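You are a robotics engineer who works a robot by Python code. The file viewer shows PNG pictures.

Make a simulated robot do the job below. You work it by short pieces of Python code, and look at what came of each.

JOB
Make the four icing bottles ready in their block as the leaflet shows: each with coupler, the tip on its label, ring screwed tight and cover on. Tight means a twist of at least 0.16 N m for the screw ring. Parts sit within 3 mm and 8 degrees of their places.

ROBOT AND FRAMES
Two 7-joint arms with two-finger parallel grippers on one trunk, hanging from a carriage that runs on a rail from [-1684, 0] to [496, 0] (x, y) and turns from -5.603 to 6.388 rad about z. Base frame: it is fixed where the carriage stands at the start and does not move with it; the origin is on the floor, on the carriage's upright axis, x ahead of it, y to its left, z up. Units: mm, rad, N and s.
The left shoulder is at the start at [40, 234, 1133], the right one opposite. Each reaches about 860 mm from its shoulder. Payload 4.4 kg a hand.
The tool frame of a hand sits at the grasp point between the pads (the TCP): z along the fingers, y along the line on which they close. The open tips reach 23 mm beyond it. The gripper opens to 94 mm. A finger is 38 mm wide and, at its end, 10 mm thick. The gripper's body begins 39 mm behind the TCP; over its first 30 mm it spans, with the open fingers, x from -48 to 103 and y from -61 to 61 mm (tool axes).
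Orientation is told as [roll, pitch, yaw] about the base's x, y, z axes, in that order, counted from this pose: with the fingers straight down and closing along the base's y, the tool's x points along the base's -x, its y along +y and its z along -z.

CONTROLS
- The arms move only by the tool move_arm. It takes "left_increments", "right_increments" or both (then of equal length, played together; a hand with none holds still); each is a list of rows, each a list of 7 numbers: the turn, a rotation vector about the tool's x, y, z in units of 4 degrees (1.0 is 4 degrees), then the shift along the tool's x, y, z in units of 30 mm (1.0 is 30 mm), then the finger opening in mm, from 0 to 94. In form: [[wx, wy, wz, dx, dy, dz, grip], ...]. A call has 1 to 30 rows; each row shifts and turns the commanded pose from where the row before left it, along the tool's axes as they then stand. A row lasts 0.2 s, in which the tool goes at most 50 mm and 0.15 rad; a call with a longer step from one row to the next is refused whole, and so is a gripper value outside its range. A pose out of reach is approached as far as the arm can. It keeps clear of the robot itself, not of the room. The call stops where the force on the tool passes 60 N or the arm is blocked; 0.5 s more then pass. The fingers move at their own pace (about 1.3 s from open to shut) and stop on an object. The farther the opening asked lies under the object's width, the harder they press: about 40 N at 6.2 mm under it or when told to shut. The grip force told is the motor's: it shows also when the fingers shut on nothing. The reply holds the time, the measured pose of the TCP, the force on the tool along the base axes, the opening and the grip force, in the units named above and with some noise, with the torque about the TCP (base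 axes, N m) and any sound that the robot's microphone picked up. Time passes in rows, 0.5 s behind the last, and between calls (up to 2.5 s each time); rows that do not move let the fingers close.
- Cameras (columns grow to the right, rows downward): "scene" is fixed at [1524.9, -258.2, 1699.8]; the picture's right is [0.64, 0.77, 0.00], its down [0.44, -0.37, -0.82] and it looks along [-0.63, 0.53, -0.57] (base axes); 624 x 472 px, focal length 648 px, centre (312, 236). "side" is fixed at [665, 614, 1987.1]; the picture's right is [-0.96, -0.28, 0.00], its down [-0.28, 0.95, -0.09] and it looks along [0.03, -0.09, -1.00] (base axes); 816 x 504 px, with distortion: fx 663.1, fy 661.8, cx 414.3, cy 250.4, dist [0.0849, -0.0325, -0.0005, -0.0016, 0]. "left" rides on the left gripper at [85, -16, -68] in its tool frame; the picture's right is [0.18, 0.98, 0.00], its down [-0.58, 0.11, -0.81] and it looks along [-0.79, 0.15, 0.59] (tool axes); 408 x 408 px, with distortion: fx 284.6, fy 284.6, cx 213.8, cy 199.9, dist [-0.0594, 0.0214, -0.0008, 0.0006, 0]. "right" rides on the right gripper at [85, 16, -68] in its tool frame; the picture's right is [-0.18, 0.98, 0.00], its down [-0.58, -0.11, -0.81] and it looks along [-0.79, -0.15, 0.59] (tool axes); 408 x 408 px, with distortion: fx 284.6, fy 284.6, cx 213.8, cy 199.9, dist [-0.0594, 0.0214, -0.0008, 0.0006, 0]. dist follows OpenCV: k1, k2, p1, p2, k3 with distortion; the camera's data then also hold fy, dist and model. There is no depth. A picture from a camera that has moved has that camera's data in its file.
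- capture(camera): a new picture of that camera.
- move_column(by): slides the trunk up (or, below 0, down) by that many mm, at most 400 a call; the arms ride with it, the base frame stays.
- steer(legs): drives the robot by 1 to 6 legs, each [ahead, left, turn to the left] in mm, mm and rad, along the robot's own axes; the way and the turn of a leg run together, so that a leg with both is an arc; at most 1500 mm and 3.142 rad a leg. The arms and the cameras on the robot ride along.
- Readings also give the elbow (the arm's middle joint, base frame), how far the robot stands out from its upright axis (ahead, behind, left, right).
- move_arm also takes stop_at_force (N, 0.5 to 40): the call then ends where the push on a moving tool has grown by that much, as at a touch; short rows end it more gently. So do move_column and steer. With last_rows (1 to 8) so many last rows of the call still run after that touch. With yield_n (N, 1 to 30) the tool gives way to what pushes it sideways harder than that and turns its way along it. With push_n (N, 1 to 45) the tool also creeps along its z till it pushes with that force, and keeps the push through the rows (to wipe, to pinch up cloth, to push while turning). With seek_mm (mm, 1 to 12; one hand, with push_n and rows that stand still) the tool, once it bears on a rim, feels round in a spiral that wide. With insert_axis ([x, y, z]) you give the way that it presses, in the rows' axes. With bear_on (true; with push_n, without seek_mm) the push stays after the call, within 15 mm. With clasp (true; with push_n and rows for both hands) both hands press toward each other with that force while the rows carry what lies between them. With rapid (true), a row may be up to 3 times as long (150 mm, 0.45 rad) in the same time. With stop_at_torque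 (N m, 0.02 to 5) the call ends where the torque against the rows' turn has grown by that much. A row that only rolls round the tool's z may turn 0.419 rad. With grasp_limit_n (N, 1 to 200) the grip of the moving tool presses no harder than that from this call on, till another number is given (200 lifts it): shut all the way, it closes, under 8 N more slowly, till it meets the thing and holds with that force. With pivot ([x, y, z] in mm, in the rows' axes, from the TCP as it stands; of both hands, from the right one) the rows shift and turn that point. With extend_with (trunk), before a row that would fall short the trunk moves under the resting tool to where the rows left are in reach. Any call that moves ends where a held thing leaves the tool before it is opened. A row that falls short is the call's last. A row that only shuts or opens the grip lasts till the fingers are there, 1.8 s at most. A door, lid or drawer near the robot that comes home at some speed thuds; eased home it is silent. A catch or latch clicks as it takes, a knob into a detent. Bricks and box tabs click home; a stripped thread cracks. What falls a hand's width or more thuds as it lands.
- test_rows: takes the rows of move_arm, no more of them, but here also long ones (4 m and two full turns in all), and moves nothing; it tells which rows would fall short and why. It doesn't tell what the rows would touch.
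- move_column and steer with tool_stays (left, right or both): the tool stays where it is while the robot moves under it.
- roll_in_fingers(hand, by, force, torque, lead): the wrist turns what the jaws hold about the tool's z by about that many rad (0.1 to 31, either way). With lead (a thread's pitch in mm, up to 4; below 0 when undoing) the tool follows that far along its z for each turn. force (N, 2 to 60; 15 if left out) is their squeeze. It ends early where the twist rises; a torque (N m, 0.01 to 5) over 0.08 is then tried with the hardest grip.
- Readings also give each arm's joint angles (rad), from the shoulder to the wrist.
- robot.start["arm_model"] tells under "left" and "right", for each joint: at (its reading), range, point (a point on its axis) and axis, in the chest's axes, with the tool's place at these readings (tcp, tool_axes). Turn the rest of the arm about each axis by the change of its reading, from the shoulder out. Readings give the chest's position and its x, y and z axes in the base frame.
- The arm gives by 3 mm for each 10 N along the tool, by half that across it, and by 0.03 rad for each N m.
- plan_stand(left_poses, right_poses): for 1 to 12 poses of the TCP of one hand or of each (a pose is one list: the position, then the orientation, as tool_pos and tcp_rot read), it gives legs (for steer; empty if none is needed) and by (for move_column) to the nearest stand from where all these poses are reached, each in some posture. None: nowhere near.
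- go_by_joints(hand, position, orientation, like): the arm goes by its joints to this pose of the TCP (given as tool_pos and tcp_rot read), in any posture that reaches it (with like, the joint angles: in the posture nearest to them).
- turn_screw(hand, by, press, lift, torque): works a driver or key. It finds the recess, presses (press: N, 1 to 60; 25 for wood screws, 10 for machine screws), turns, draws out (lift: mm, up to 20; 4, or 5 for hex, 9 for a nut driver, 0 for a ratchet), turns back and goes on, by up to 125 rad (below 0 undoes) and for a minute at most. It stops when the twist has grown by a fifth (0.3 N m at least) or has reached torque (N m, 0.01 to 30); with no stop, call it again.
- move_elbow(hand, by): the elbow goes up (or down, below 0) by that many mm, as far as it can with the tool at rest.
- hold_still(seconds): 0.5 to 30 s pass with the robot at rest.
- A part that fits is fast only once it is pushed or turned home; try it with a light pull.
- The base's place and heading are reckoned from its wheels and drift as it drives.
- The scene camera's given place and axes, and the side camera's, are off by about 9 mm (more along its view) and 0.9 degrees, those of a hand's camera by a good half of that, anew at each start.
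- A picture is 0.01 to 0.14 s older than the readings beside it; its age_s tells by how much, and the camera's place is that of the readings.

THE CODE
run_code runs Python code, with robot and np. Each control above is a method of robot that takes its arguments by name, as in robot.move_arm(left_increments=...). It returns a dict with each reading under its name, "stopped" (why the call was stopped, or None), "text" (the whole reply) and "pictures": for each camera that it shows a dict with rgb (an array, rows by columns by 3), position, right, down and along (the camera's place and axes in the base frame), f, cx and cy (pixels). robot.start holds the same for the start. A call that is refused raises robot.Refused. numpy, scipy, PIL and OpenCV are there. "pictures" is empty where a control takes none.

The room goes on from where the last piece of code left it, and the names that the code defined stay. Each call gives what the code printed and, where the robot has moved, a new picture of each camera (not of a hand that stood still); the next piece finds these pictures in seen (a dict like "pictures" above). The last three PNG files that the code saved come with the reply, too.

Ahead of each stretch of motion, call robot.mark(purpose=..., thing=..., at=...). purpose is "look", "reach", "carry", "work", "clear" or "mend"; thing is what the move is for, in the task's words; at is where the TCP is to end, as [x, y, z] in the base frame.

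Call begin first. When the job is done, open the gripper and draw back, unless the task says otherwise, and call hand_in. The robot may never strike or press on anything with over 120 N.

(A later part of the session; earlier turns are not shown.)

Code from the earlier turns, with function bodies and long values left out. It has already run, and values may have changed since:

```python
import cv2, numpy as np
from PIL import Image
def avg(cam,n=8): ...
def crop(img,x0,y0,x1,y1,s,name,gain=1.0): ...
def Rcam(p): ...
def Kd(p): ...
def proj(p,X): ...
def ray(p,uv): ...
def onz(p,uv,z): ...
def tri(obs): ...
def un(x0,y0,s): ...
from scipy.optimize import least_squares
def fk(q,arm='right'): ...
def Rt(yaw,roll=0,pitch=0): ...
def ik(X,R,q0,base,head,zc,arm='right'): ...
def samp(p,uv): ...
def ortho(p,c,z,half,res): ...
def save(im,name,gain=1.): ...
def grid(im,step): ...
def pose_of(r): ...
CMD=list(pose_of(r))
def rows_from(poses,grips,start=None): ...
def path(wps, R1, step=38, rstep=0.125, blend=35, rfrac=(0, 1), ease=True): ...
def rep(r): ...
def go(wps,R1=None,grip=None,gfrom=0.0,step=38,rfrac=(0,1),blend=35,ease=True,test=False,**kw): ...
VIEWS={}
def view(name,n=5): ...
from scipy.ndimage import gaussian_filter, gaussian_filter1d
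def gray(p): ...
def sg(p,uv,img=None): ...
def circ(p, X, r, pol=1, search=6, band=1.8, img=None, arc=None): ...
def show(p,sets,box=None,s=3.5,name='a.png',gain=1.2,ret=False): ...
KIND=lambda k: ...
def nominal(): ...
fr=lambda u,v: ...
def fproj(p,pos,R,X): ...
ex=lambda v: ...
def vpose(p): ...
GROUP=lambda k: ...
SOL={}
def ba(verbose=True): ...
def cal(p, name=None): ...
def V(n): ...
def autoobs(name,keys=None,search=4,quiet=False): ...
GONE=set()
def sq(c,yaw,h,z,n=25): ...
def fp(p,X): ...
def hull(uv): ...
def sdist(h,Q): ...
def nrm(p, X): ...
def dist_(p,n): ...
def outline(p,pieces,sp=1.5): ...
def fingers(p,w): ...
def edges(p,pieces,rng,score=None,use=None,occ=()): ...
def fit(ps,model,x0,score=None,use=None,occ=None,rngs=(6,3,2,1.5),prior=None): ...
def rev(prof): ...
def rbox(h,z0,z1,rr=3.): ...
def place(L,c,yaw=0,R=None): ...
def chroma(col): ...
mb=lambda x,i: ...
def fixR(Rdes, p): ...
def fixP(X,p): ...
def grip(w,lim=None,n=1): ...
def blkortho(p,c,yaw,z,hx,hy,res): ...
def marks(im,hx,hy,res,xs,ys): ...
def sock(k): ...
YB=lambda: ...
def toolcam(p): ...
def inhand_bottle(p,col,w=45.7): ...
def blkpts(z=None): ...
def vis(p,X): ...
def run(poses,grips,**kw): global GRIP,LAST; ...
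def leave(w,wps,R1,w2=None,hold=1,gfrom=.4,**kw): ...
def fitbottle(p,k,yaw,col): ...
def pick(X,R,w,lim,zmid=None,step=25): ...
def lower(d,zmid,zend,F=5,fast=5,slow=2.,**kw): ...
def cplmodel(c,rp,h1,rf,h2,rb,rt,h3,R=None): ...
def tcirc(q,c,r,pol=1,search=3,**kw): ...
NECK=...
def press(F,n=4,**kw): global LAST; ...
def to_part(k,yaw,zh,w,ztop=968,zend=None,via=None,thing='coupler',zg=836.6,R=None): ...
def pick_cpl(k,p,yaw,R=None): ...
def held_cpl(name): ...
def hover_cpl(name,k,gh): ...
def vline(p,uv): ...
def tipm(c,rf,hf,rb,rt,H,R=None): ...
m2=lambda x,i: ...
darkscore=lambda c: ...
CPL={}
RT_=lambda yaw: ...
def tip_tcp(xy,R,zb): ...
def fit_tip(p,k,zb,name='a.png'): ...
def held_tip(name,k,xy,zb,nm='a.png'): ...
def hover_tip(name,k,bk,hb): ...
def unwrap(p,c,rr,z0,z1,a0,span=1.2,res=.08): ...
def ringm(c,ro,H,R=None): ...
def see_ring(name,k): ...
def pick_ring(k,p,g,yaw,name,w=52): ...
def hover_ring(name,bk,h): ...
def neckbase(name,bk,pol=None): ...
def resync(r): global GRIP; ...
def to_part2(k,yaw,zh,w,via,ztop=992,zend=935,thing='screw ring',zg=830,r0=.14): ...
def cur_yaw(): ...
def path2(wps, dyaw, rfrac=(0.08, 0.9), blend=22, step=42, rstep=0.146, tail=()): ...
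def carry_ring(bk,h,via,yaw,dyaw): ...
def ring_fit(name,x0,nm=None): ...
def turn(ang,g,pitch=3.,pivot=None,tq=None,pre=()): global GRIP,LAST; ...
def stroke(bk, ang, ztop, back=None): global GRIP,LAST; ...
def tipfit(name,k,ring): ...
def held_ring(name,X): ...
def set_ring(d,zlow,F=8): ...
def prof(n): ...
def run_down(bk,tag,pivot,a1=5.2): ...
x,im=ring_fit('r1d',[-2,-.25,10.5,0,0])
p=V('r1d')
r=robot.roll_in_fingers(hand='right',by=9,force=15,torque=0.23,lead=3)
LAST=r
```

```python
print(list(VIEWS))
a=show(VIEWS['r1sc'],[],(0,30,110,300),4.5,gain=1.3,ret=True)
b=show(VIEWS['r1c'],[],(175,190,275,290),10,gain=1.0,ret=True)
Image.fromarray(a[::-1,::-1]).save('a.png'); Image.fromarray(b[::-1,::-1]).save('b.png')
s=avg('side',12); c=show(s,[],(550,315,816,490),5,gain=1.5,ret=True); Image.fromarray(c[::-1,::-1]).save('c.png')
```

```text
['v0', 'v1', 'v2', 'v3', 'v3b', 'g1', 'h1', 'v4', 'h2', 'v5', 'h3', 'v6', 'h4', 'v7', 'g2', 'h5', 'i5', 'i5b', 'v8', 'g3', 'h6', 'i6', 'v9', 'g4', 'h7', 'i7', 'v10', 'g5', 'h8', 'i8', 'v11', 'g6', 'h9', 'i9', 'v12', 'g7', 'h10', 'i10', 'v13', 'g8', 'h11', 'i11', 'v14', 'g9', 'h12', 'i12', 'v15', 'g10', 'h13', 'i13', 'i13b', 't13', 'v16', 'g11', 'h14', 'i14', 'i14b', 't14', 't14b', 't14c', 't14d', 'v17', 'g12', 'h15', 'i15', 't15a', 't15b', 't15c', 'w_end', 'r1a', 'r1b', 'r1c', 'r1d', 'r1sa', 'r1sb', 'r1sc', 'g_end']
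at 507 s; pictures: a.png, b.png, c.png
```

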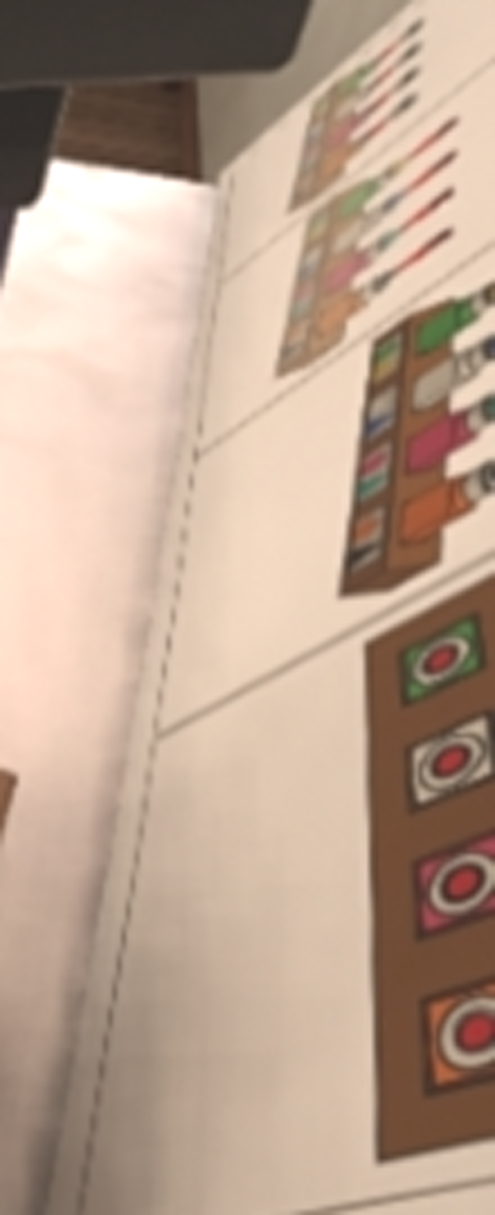

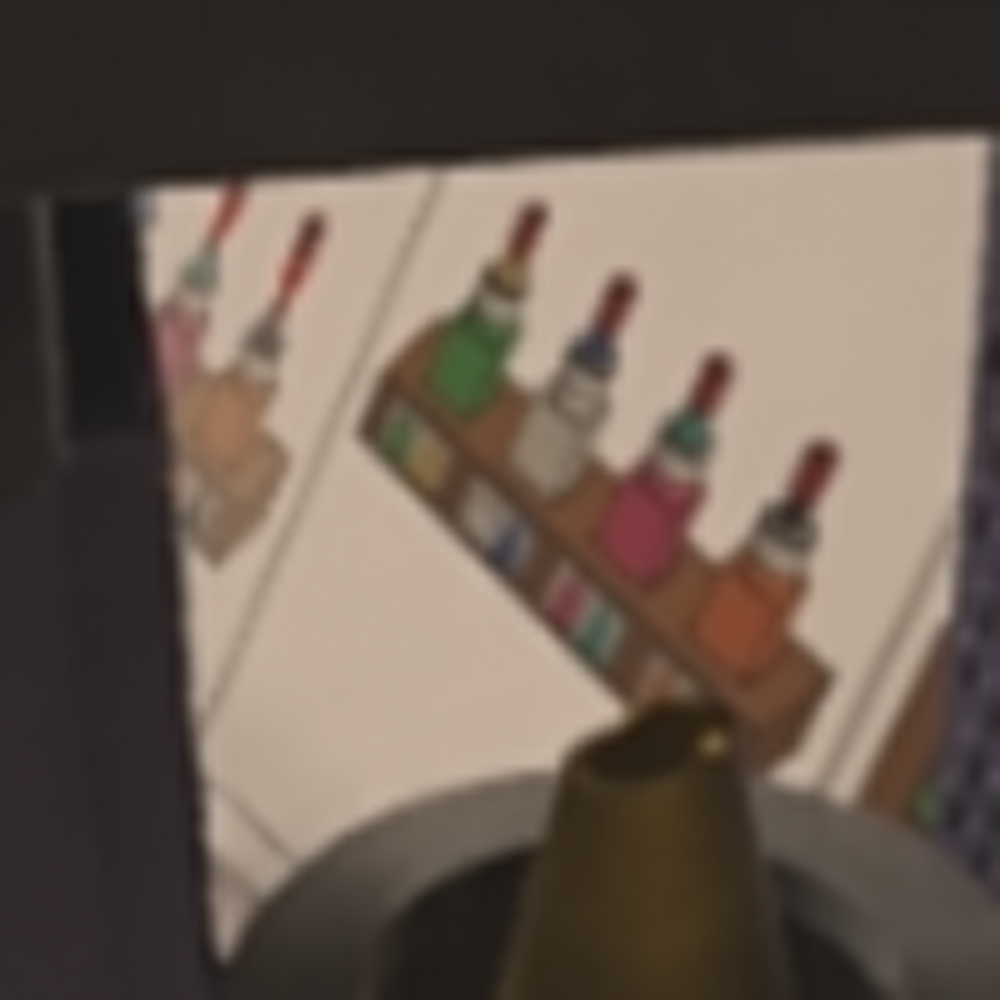

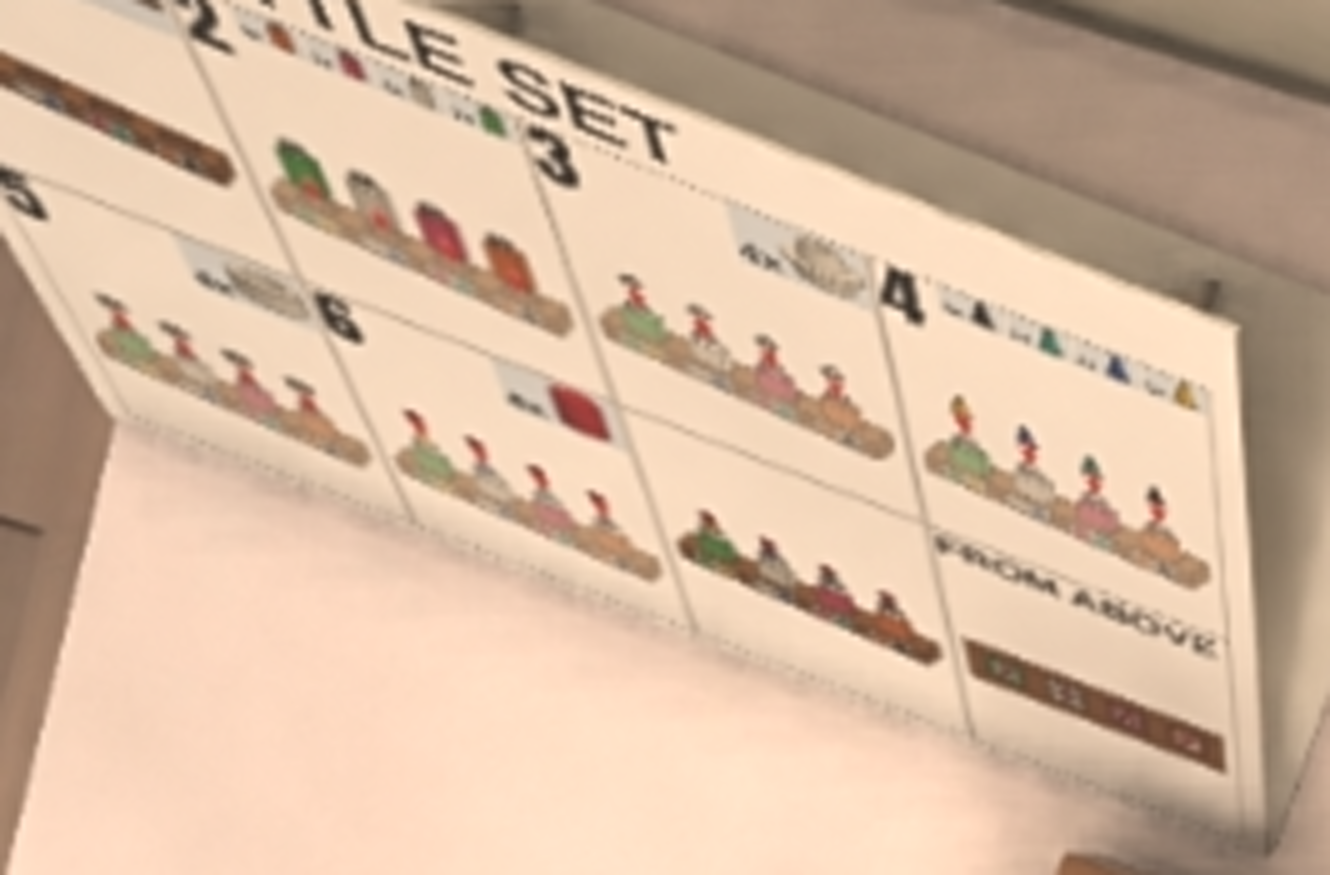

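```python
ps=[V('r1a'),V('r1b')]
RED=chroma([190,50,50])
covm=lambda c,r=10.5,H=23.5,R=None:[place(rev([(r,0),(r,H-1.),(r-1.,H)]),c,R=R)]
m=lambda x,i:covm([x[0],x[1],799.7],x[2],x[3])
x,E=fit(ps,m,[598.3,672.8,10.5,23.5],score=RED)
ims=[show(ps[0],[E[0],dist_(ps[0],outline(ps[0],m(x,0),4)[0])],(220,0,330,110),6,gain=1.2,ret=True),show(ps[1],[E[1],dist_(ps[1],outline(ps[1],m(x,1),4)[0])],(230,35,340,145),6,gain=1.2,ret=True)]
Image.fromarray(np.hstack(ims)).save('a.png')
for n,bk in(('g_end','green'),('w_end','white'),('t15c','white'),('v17','pink')):
    print(n,np.round(V(n)['TP'],1))
out=[]
for n in('g_end','w_end'):
    x2,im=ring_fit(n,[-.5,0,9.5,0,0]); p=V(n); print('  ring top',np.round(p['TP']+p['TR']@x2[:3],1)); out.append(im)
Image.fromarray(np.hstack(out)).save('b.png')
```

```text
fit [599.123 672.227  10.576  23.845] med 0.25 n [97, 184]
g_end [396.4 465.7 920.4]
w_end [486.9 457.4 923.5]
t15c [487.6 458.8 926.4]
v17 [1036.9  584.   871.9]
g_end [-1.317 -0.303  8.273  0.039 -0.048] 0.3
  ring top [397.6 466.1 912.2]
w_end [ 0.43   0.126  8.679  0.028 -0.066] 0.26
  ring top [486.6 457.7 914.8]
at 507 s; pictures: a.png, b.png
```

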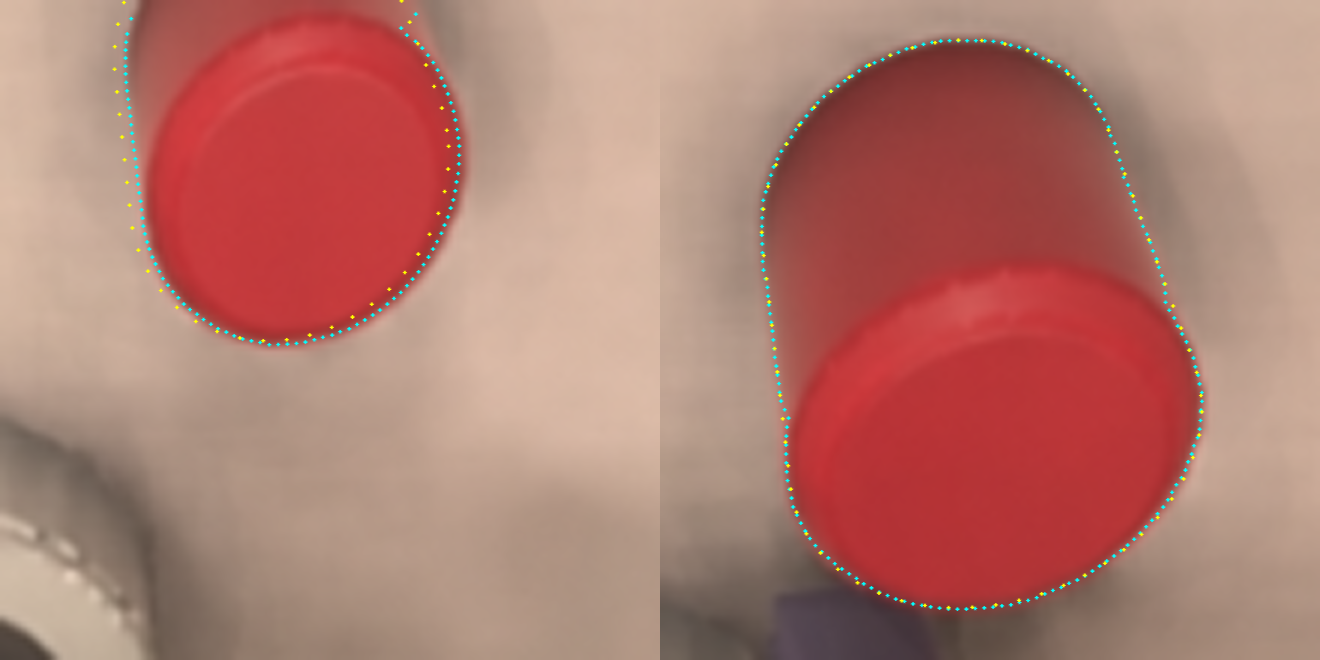

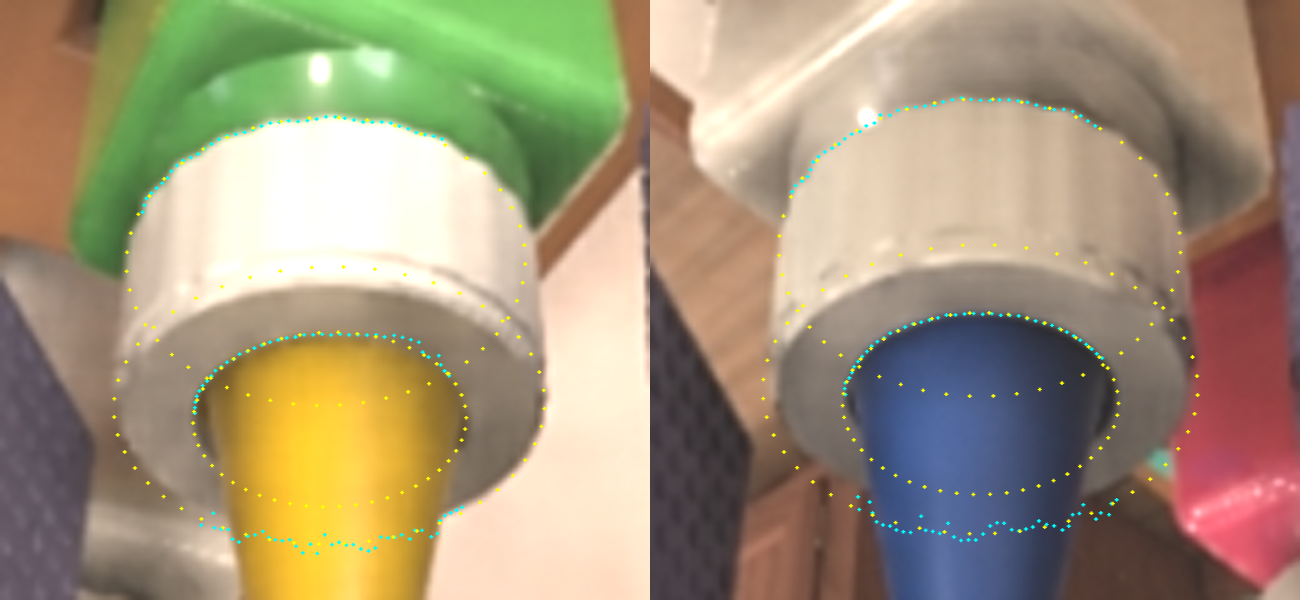

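```python
CMD[1]=Rt(0.545,0.002,0.004)
def see_cov(name,k,zt=799.7):
    p=view(name); E=autoobs(name); ba(False); p=V(name); X=SOL['P'+k]
    m=lambda x,i:covm([x[0],x[1],zt],10.55,23.8)
    x,E=fit(p,m,X[:2],score=RED,occ=[fingers(p,LAST['right_grip_width'])])
    print('  cover',np.round(x,2),'BA',np.round(X,1),'TP',np.round(p['TP'],1),'CMD',np.round(CMD[0],1))
    show(p,[E[0],dist_(p,outline(p,m(x,0),4)[0])],(150,50,280,180),6,gain=1.2); return p,np.r_[x,zt+23.8]
yaw=0.5
r=to_part2('cov1',yaw,874,42,[[490,560,994]],ztop=994,thing='cover',zg=828)
p,X=see_cov('c1a','cov1')
```

```text
12 every row is in reach
t 509.6 pos [596.2, 676.0, 874.7] rot [-0.004, 0.001, 0.501] F [0.0, 0.4, -0.3] T [0.03, 0.0, -0.02] w 46.9 ff 0.1 stopped None
   q [1.223, 1.093, -1.33, 1.583, -1.726, 1.506, -1.077] elbow [850.8, 474.6, 1063.7] chest z 1123.2 cmd-meas [ 2.1 -3.1 -0.7] [ 0.004  0.001 -0.001]
   >> ["right joints allow a turn about the tool's z of: [4.014, -1.92]"]
  fit [598.208 673.152] med 0.13 n [108]
  cover [598.21 673.15] BA [598.3 672.9 823.4] TP [597.3 675.4 874.9] CMD [597.7 673.8 874.2]
at 510 s; pictures: scene, right, side, a.png
```

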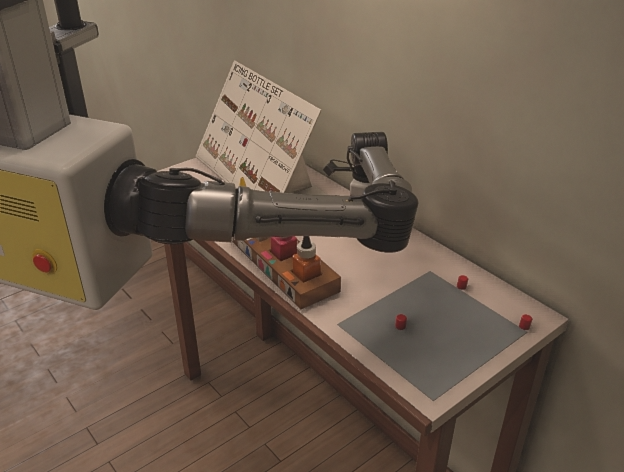

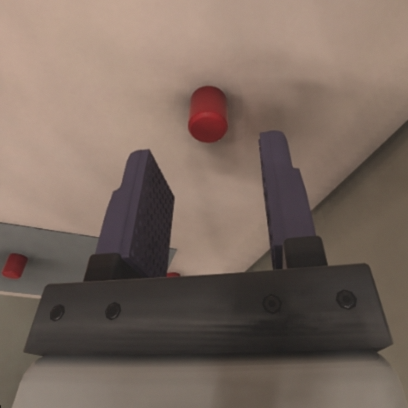

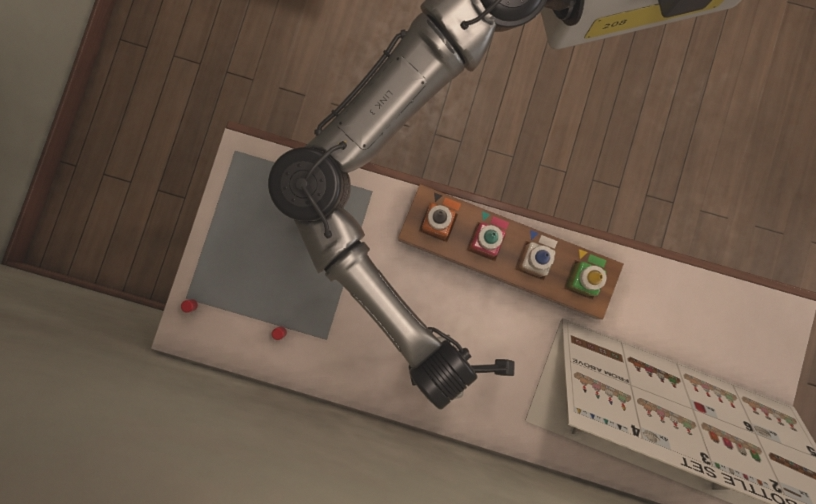

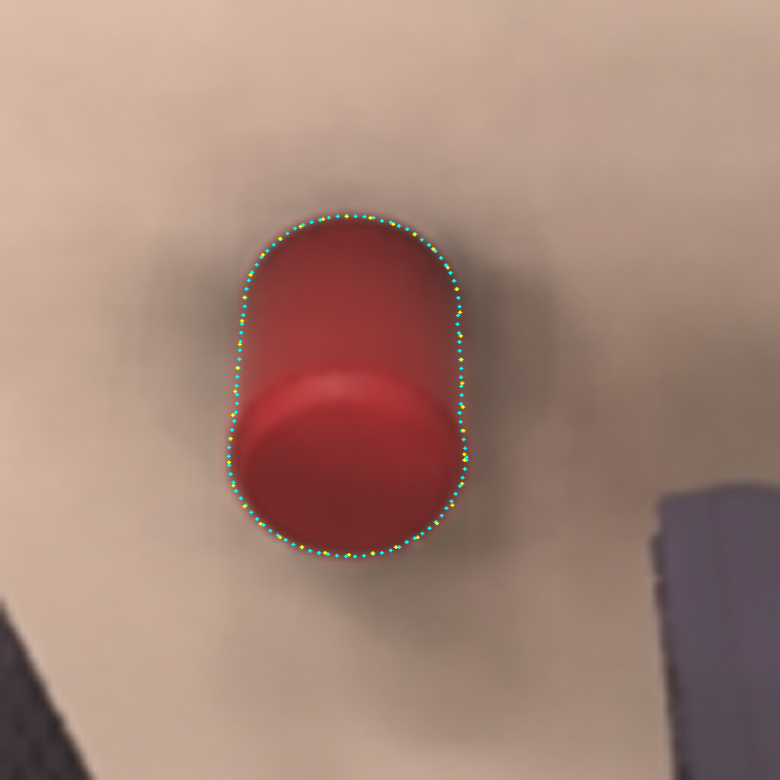

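```python
print(robot.capture(camera='right').get('right_grip_width'))
def held_cov(name,x0,box=(150,110,270,230)):
    p=view(name); q=toolcam(p); w=LAST['right_grip_width']; q=dict(q); q['TP']=np.zeros(3); q['TR']=np.eye(3)
    m=lambda x,i:[place(rev([(9.55,0),(10.55,1),(10.55,23.8)]),x[:3],R=ex([0,x[3],0]))]
    x,E=fit(q,m,list(x0)+[0],score=RED,occ=[fingers(q,w)],prior=[2,1,1,.03],rngs=(4,2,1.5))
    show(q,[E[0],dist_(q,outline(q,m(x,0),4)[0])],box,6,gain=1.6,name='b.png'); return x
def pick_cov(k,p,X,yaw,name,w=38):
    off=CMD[0]-p['TP']
    r=pick([X[0]+off[0]*.8,X[1]+off[1]*.8,X[2]+4.5+off[2]*.5],Rt(yaw),w,25,step=16); GONE.add(k)
    assert 17<r['right_grip_width']<23
    view(name); pp=V(name); x0=pp['TR'].T@(X-pp['TP']); print('  expected',np.round(x0,2))
    return held_cov(name,[x0[0],0,x0[2]])
hc=pick_cov('cov1',p,X,yaw,'c1b')
```

```text
None
t 511.8 pos [600.0, 673.0, 827.3] rot [-0.006, 0.001, 0.499] F [-0.3, 0.0, -0.6] T [0.0, -0.02, -0.01] w 20.3 ff 23.5 stopped None
   q [1.131, 1.068, -1.349, 1.538, -1.772, 1.401, -1.087] elbow [847.7, 472.1, 1052.6] chest z 1132.8 cmd-meas [-1.5 -1.1  0.4] [0.006 0.002 0.001]
   >> ["right joints allow a turn about the tool's z of: [4.014, -1.92]"]
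  expected [1.93 1.73 3.78]
  fit [ 2.309  0.218  2.144 -0.024] med 0.05 n [40]
at 512 s; pictures: scene, right, side, b.png
```

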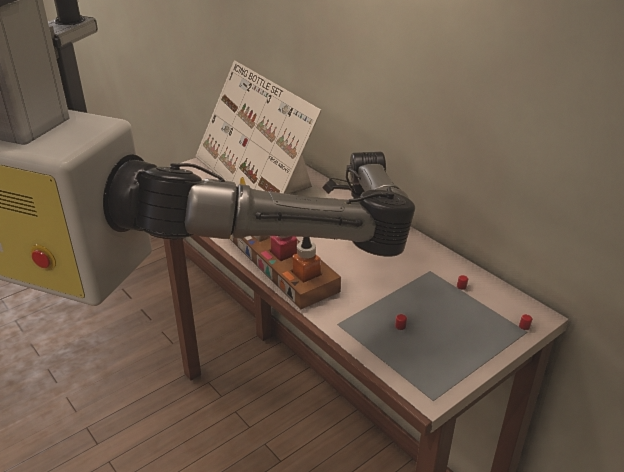

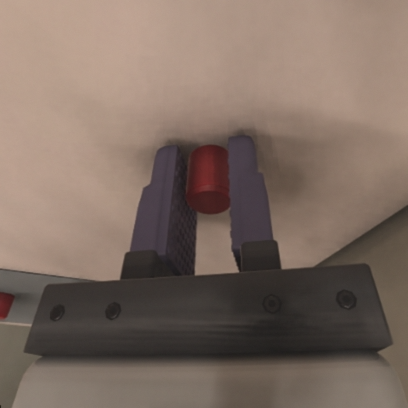

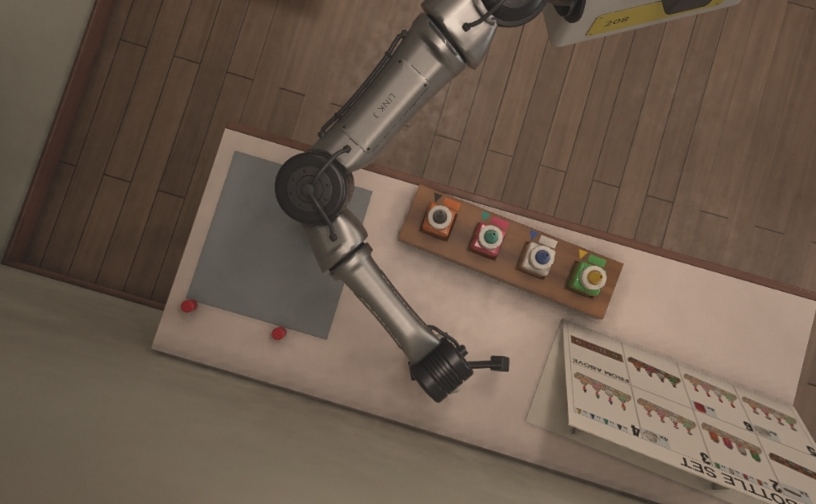

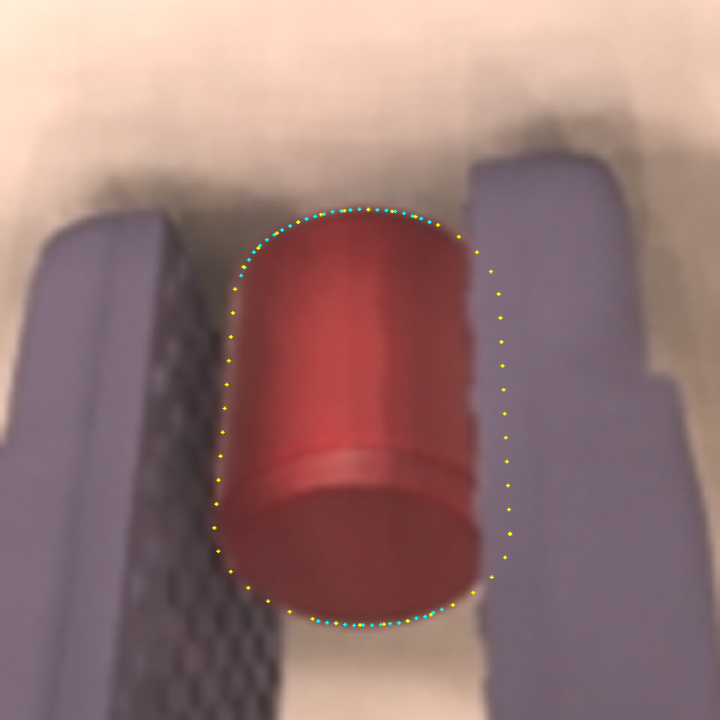

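```python
def carry_cov(bk,hb,via,yaw,zh=984,ztop=1004):
    s=(CPL[bk]+NECK[bk])/2; Rp=Rt(yaw); c=CMD[0]; T=np.r_[s,0]-Rp@np.r_[hb[:2],0]
    ps=path([[c[0],c[1],c[2]+80]]+via+[[T[0],T[1],ztop],[T[0],T[1],zh]],Rp,rfrac=(.1,.9),blend=25)
    t=robot.test_rows(right_increments=rows_from(ps,[0]*len(ps)))['text']; print(len(ps),t); assert t.startswith('every')
    robot.mark(purpose='carry',thing='cover',at=[float(T[0]),float(T[1]),955.])
    return run(ps,[0]*len(ps))
def hover_cov(name,bk,hb):
    p=view(name); p=V(name); c=(CPL[bk]+NECK[bk])/2; d=p['position'][:2]-c; a=np.arctan2(d[1],d[0])
    Bw=p['TP']+p['TR']@hb
    print('  cover bottom',np.round(Bw,1),'axis',np.round(c,1),'TP',np.round(p['TP'],1),'shift',np.round(c-Bw[:2],2))
    sets=[fp(p,place(rev([(10.55,0)]),Bw)),fp(p,place(rev([(12.25,913),(19.5,894)]),[*c,0])),dist_(p,outline(p,[place(rev([(11.4,909),(3.3,949)]),[*c,0])],3)[0])]
    Image.fromarray(np.hstack([show(p,[],(160,30,270,220),5.5,gain=1.5,ret=True),show(p,sets,(160,30,270,220),5.5,gain=1.5,ret=True)])).save('a.png')
    return c-Bw[:2]
hb=np.array([1.2,0.2,26.8])
r=carry_cov('green',hb,[[500,570,1004]],yaw)
d=hover_cov('c1c','green',hb)
```

```text
12 every row is in reach
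t 514.6 pos [399.5, 466.5, 981.2] rot [-0.002, -0.001, 0.499] F [0.3, 0.5, -0.1] T [0.01, -0.01, 0.01] w 20.3 ff 23.9 stopped None
   q [1.45, 0.724, -1.377, 2.056, -1.597, 1.712, -0.232] elbow [714.8, 520.3, 1101.4] chest z 1129.4 cmd-meas [-1.4  0.6  2.8] [0.001 0.002 0.001]
   >> ["right joints allow a turn about the tool's z of: [3.142, -2.618]"]
  cover bottom [398.2 465.8 955.3] axis [397.  466.7] TP [399.3 466.2 982.1] shift [-1.26  0.91]
at 515 s; pictures: scene, right, side, a.png
```

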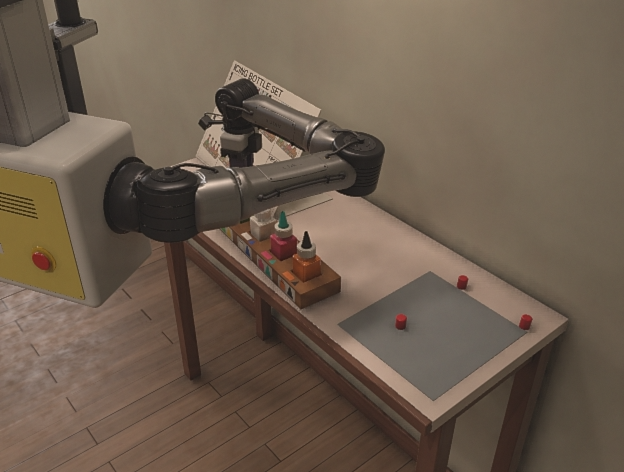

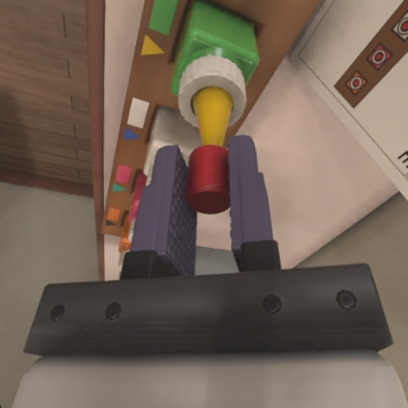

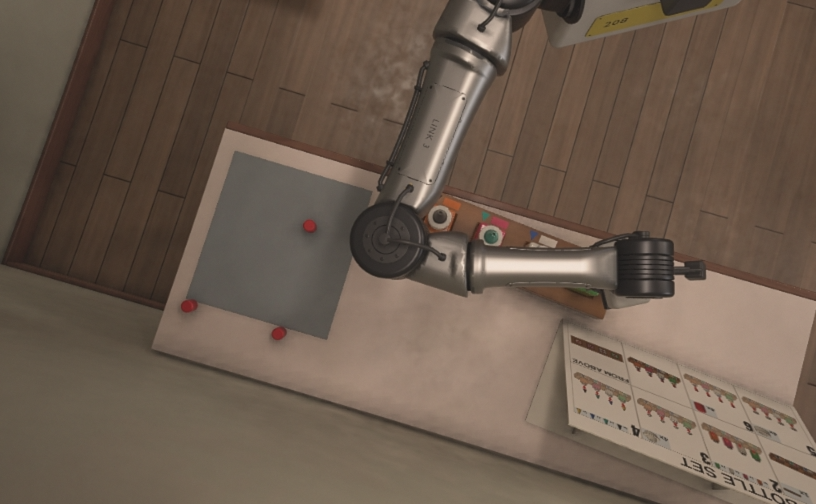

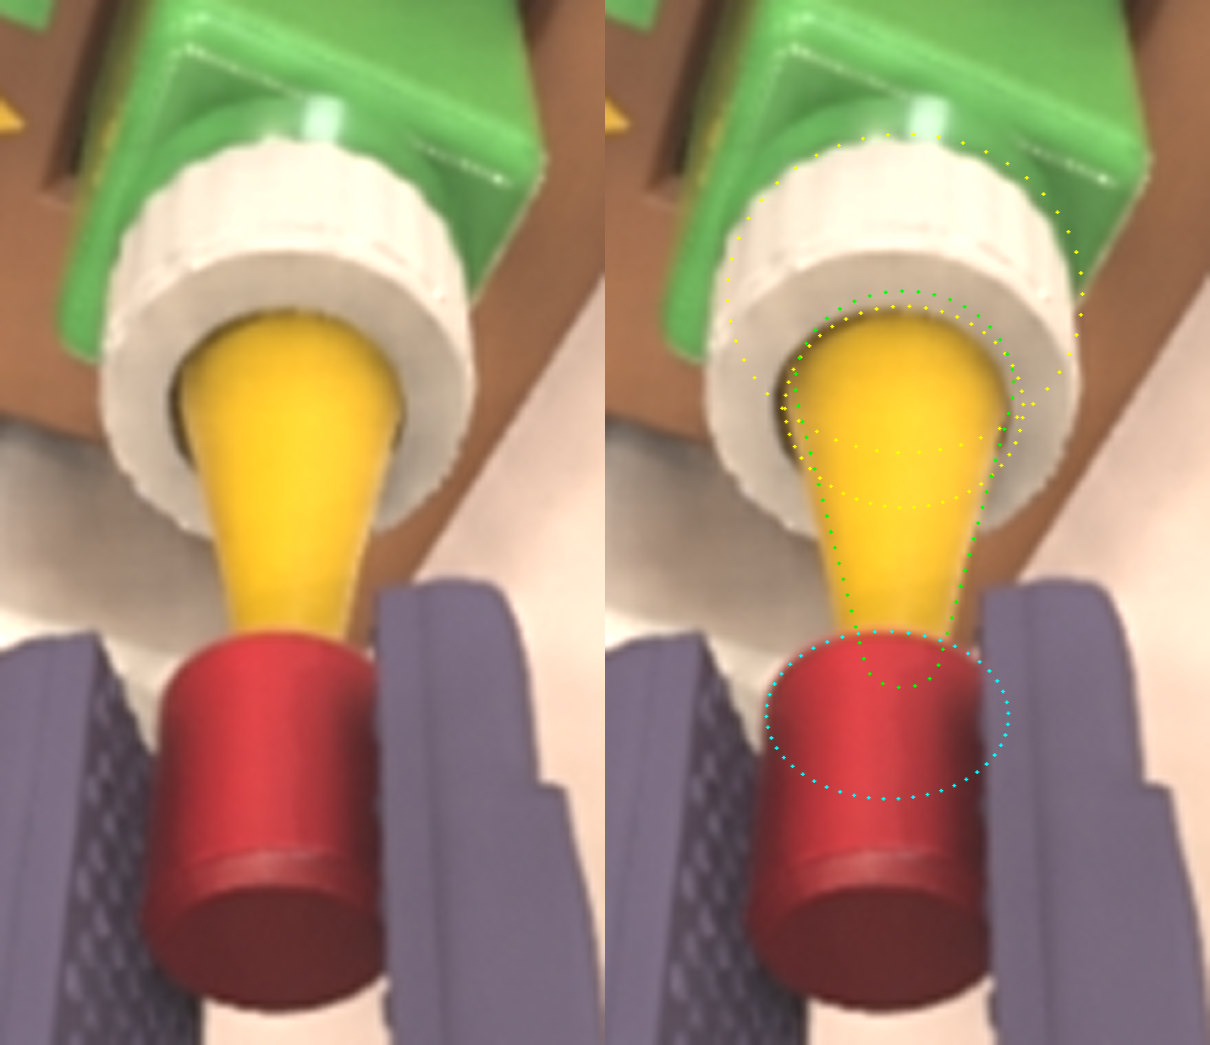

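```python
def tip_axis(name,bk,hb,col=None,zr=913.):
    p=V(name); c=(CPL[bk]+NECK[bk])/2; d=p['position'][:2]-c; a=np.arctan2(d[1],d[0])
    img=p['f32'].min(2)
    g=circ(p,np.r_[c,zr],12.25,pol=1,search=2.5,arc=(a-1.75,a+1.75),img=img)
    E=onz(p,g['E'],zr)[:,:2]; cc=least_squares(lambda x:np.linalg.norm(E-x,axis=1)-12.1,c,loss='cauchy',f_scale=.2).x
    # cone edges on a few rows above the cover
    out=[]
    for z in(932,936):
        u,v=fp(p,np.r_[cc,z][None])[0]; row=p['f32'][int(round(v))-1:int(round(v))+2].mean(0); gr=np.linalg.norm(gaussian_filter1d(row,.7,axis=0,order=1),axis=1)
        rr=(11.4-(z-909)*8.1/40+.5)*p['f']/np.linalg.norm(np.r_[cc,z]-p['position']); e=[]
        for s in(-1,1):
            i0=int(round(u+s*rr)); i=i0-3+gr[i0-3:i0+4].argmax(); e.append(i+.5*(gr[i-1]-gr[i+1])/(gr[i-1]-2*gr[i]+gr[i+1]))
        out.append((np.mean(e)-u)*np.linalg.norm(np.r_[cc,z]-p['position'])/p['f'])
    Bw=p['TP']+p['TR']@hb; right=Rcam(p).T[0] if False else p['TR']@np.array([-.18,.98,0])
    t=cc+np.mean(out)*right[:2]
    print('  ring centre',np.round(cc,2),'r',round(g['r'],2),'cone off',np.round(out,2),'tip',np.round(t,2),'cover bottom',np.round(Bw,2),'shift',np.round(t-Bw[:2],2))
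    return t-Bw[:2],g
d,g=tip_axis('c1c','green',hb)
show(V('c1c'),[g['E']],(170,50,260,170),6,gain=1.5)
```

```text
ring centre [397.37 465.48] r 12.24 cone off [0.7  0.55] tip [397.18 466.07] cover bottom [398.21 465.77 955.29] shift [-1.04  0.3 ]
at 515 s; pictures: a.png
```

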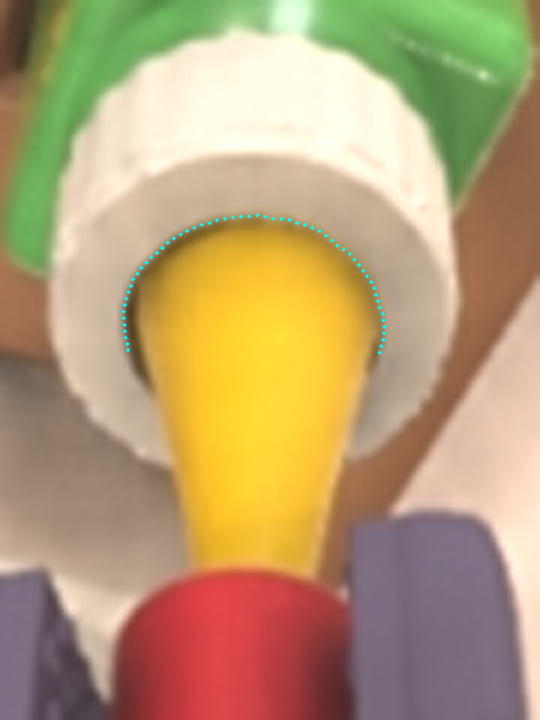

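```python
CMD[0][2]=981.8
r=lower(d,964,948,F=6,fast=5,slow=2)
view('c1d'); x=held_cov('c1d',[1.5,0.2,3.0],box=(150,80,270,230)); p=V('c1d'); print('cover top',np.round(p['TP']+p['TR']@x[:3],1))
```

```text
t 517.5 pos [396.6, 466.5, 956.1] rot [-0.002, -0.001, 0.499] F [-0.5, -0.6, 0.7] T [-0.03, 0.02, -0.03] w 20.3 ff 23.2 stopped stopped in row 12 (right hand): the force on the tool changed by as much as was asked; the commanded pose now lies on the row's line, as far along as the tool got
   q [1.405, 0.724, -1.401, 2.053, -1.651, 1.679, -0.239] elbow [720.0, 522.9, 1085.5] chest z 1129.4 cmd-meas [0.9 0.7 0. ] [0.001 0.001 0.001]
   >> ["right joints allow a turn about the tool's z of: [3.316, -2.618]", 'heard: snap', "stopped in row 12 (right hand): the force on the tool changed by as much as was asked; the commanded pose now lies on the row's line, as far along as the tool got"]
  fit [ 1.6   -0.03   2.534 -0.011] med 0.1 n [39]
cover top [396.  465.9 953.6]
at 518 s; pictures: scene, right, side, b.png
```

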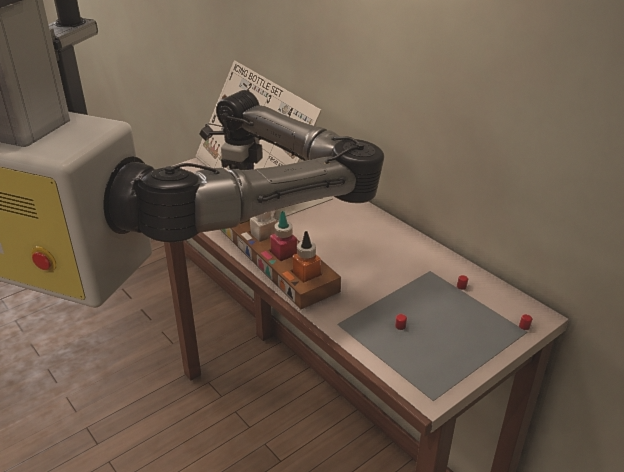

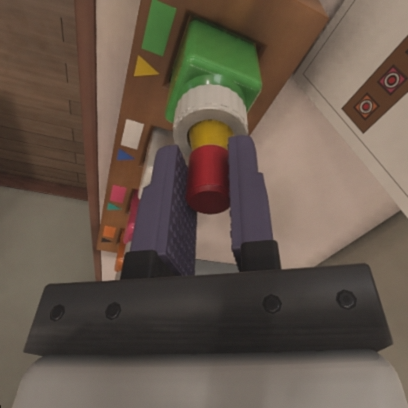

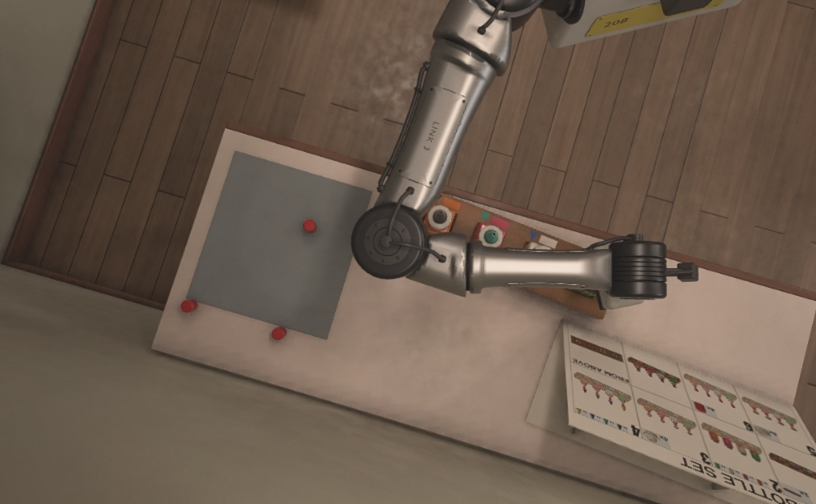

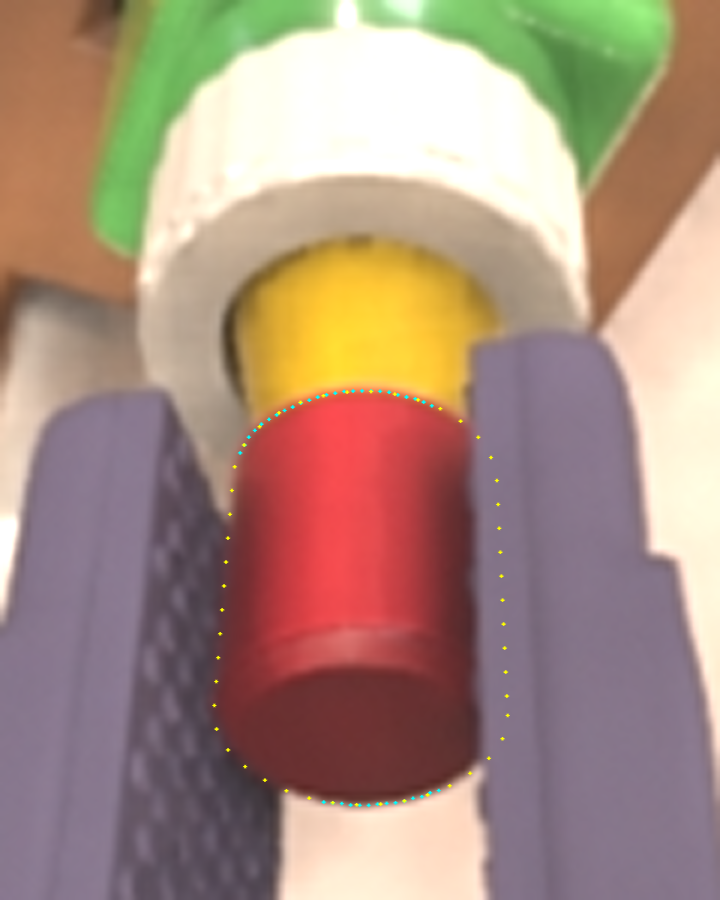

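```python
robot.mark(purpose='work',thing='cover',at=[397.,466.5,954.])
def prof2(n):
    f=VIEWS[n]['f32'][:,208:213].mean(1); gr=np.linalg.norm(np.gradient(gaussian_filter1d(f,.6,axis=0),axis=0),axis=1)
    print('  ',n,np.round(V(n)['TP'],1),[(round(float(i+.5*(gr[i-1]-gr[i+1])/(gr[i-1]-2*gr[i]+gr[i+1])),1),int(gr[i])) for i in range(70,225) if gr[i]>10 and gr[i]>gr[i-1] and gr[i]>=gr[i+1]])
r=press(15,n=4); view('c1e'); prof2('c1d'); prof2('c1e'); print(r['text'].split('\n')[-3:], r.get('right_mean force'))
```

```text
t 518.5 pos [396.6, 466.8, 956.0] rot [-0.001, 0.004, 0.501] F [0.4, -1.8, 13.6] T [-0.05, -0.02, 0.0] w 20.3 ff 23.3 stopped None
   q [1.403, 0.726, -1.4, 2.054, -1.655, 1.677, -0.239] elbow [719.2, 520.0, 1084.5] chest z 1130.2 cmd-meas [0.9 0.4 0.1] [ 0.003 -0.003 -0.001]
   >> ["right joints allow a turn about the tool's z of: [3.316, -2.618]"]
   c1d [397.3 466.7 956.1] [(74.9, 11), (79.8, 14), (84.1, 20), (108.5, 48), (118.6, 19), (121.1, 15), (144.3, 31), (190.3, 21), (213.9, 67)]
   c1e [397.1 466.9 956.6] [(75.1, 13), (84.3, 30), (108.7, 51), (119.2, 16), (144.5, 31), (190.5, 20), (213.9, 68)]
['stands out: [499.0, 94.0, 669.0, 531.0]', 'chest position: [487.1, -0.1, 1130.2]', 'chest axes: [[-0.4958, 0.8684, 0.0005], [-0.8684, -0.4958, -0.0002], [0.0001, -0.0005, 1.0]]'] [1.41, -2.07, 13.09]
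at 518 s; pictures: scene, side
```

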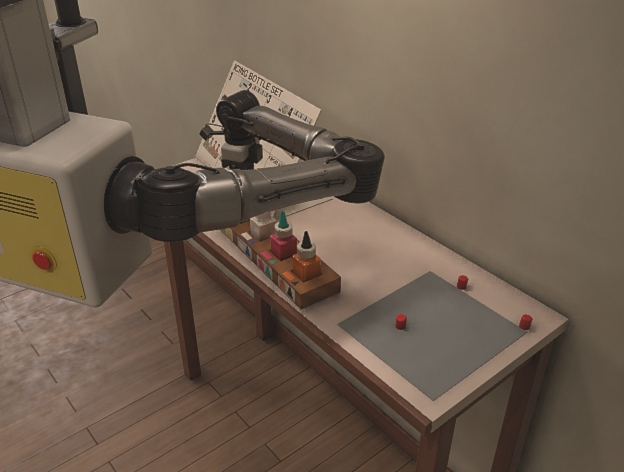

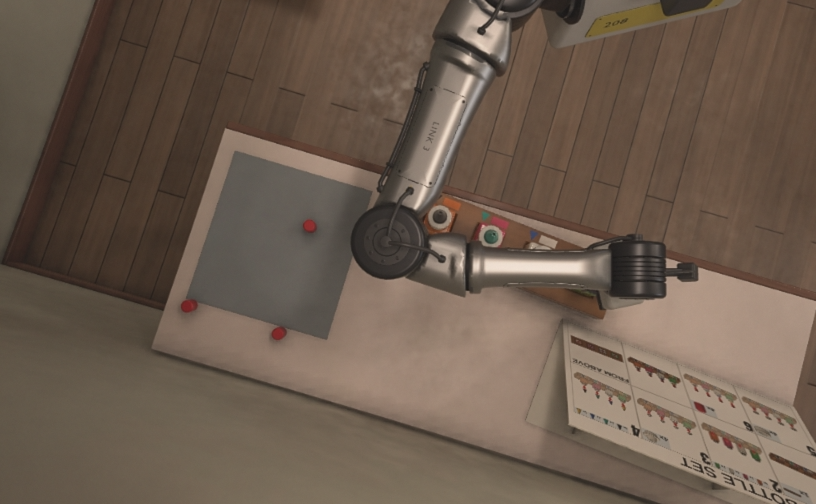

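```python
c=CMD[0].copy(); R=CMD[1]
r=run([(c+[0,0,3.5],R),(c+[0,0,7],R),(c+[0,0,7],R),(c+[0,0,7],R)],[0]*4); print(r.get('right_mean force')); view('c1f'); prof2('c1f')
Image.fromarray(np.hstack([show(VIEWS[n],[],(160,10,280,220),4.5,gain=1.4,ret=True) for n in('c1e','c1f')])).save('a.png')
```

```text
t 519.3 pos [397.1, 466.2, 956.1] rot [-0.001, -0.001, 0.5] F [0.7, -0.3, -0.2] T [0.0, -0.01, 0.0] w 20.3 ff 23.5 stopped None
   q [1.403, 0.726, -1.4, 2.054, -1.653, 1.681, -0.239] elbow [717.5, 518.2, 1085.3] chest z 1130.0 cmd-meas [0.4 1.  6.9] [ 0.     0.001 -0.   ]
   >> ["right joints allow a turn about the tool's z of: [3.316, -2.618]"]
[-0.49, -0.34, 0.13]
   c1f [397.5 466.6 955.7] [(75.0, 11), (79.8, 10), (84.2, 26), (108.6, 52), (118.9, 18), (144.5, 30), (190.5, 20), (213.9, 68)]
at 519 s; pictures: scene, side, a.png
```

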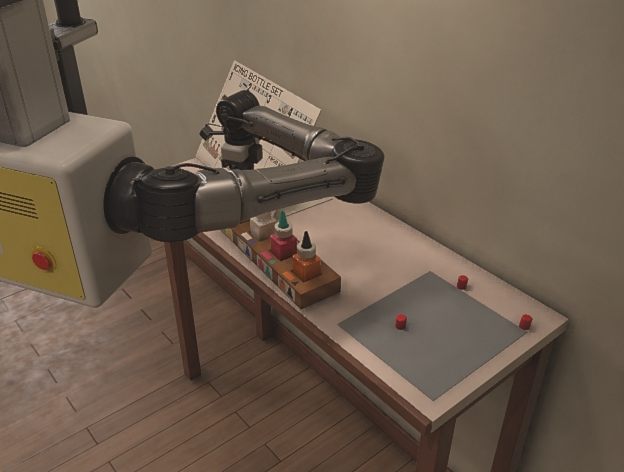

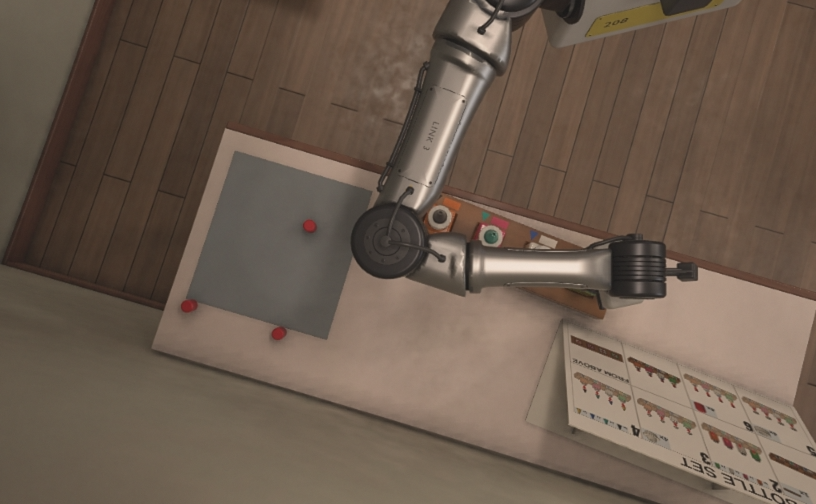

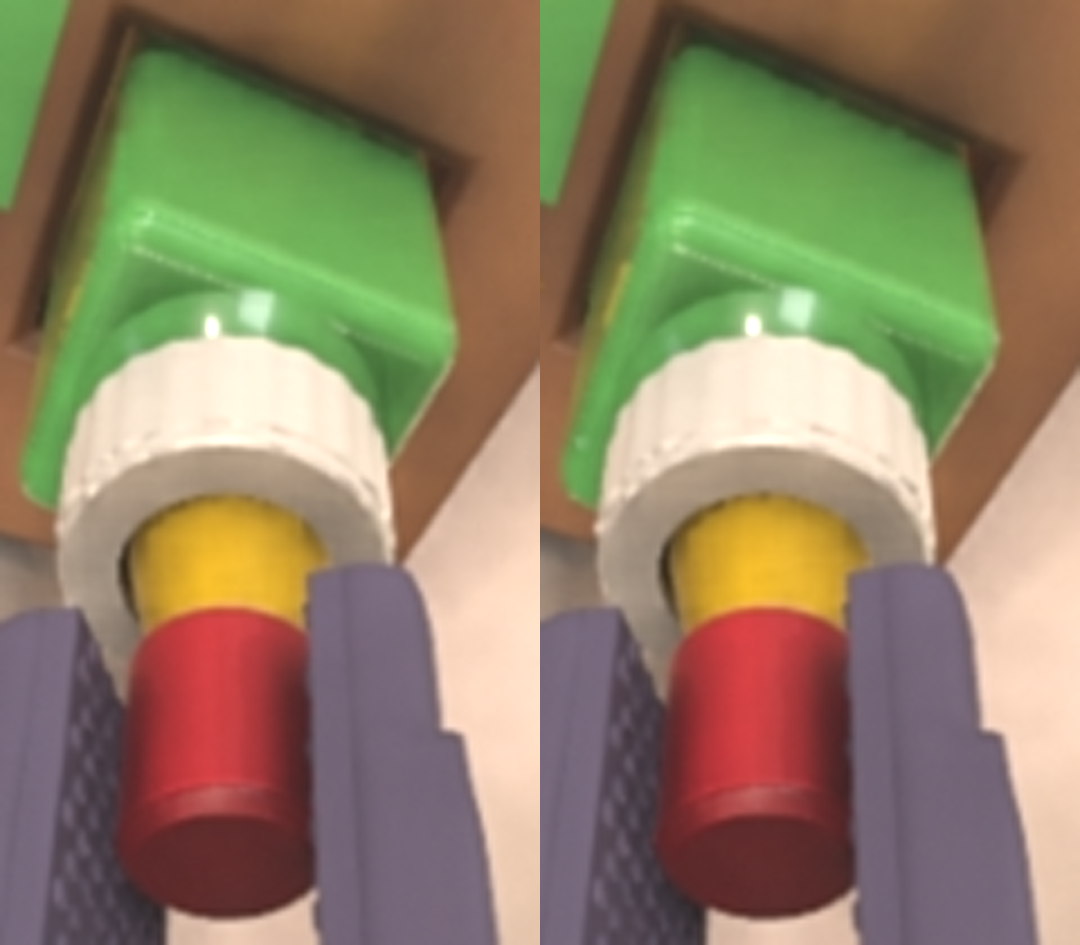

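```python
CMD[0][2]=956.1; c=CMD[0].copy(); R=CMD[1]
r=run([(c+[0,0,2.5],R)]*3,[0]*3); print(r.get('right_mean force')); view('c1g'); prof2('c1g')
Image.fromarray(np.hstack([show(VIEWS[n],[],(160,10,280,220),4.5,gain=1.4,ret=True) for n in('c1f','c1g')])).save('a.png')
```

```text
t 520.1 pos [396.3, 467.5, 957.5] rot [-0.001, -0.001, 0.5] F [0.4, 0.3, -1.9] T [-0.01, 0.02, -0.03] w 20.3 ff 23.4 stopped None
   q [1.407, 0.724, -1.398, 2.053, -1.649, 1.682, -0.239] elbow [714.5, 516.3, 1083.1] chest z 1130.6 cmd-meas [ 1.2 -0.3  1.1] [ 0.     0.001 -0.   ]
   >> ["right joints allow a turn about the tool's z of: [3.142, -2.618]"]
[0.12, -0.05, -2.35]
   c1g [396.8 467.7 957.9] [(74.9, 13), (84.1, 28), (108.6, 52), (118.9, 16), (144.5, 30), (190.5, 21), (213.9, 68)]
at 520 s; pictures: scene, side, a.png
```

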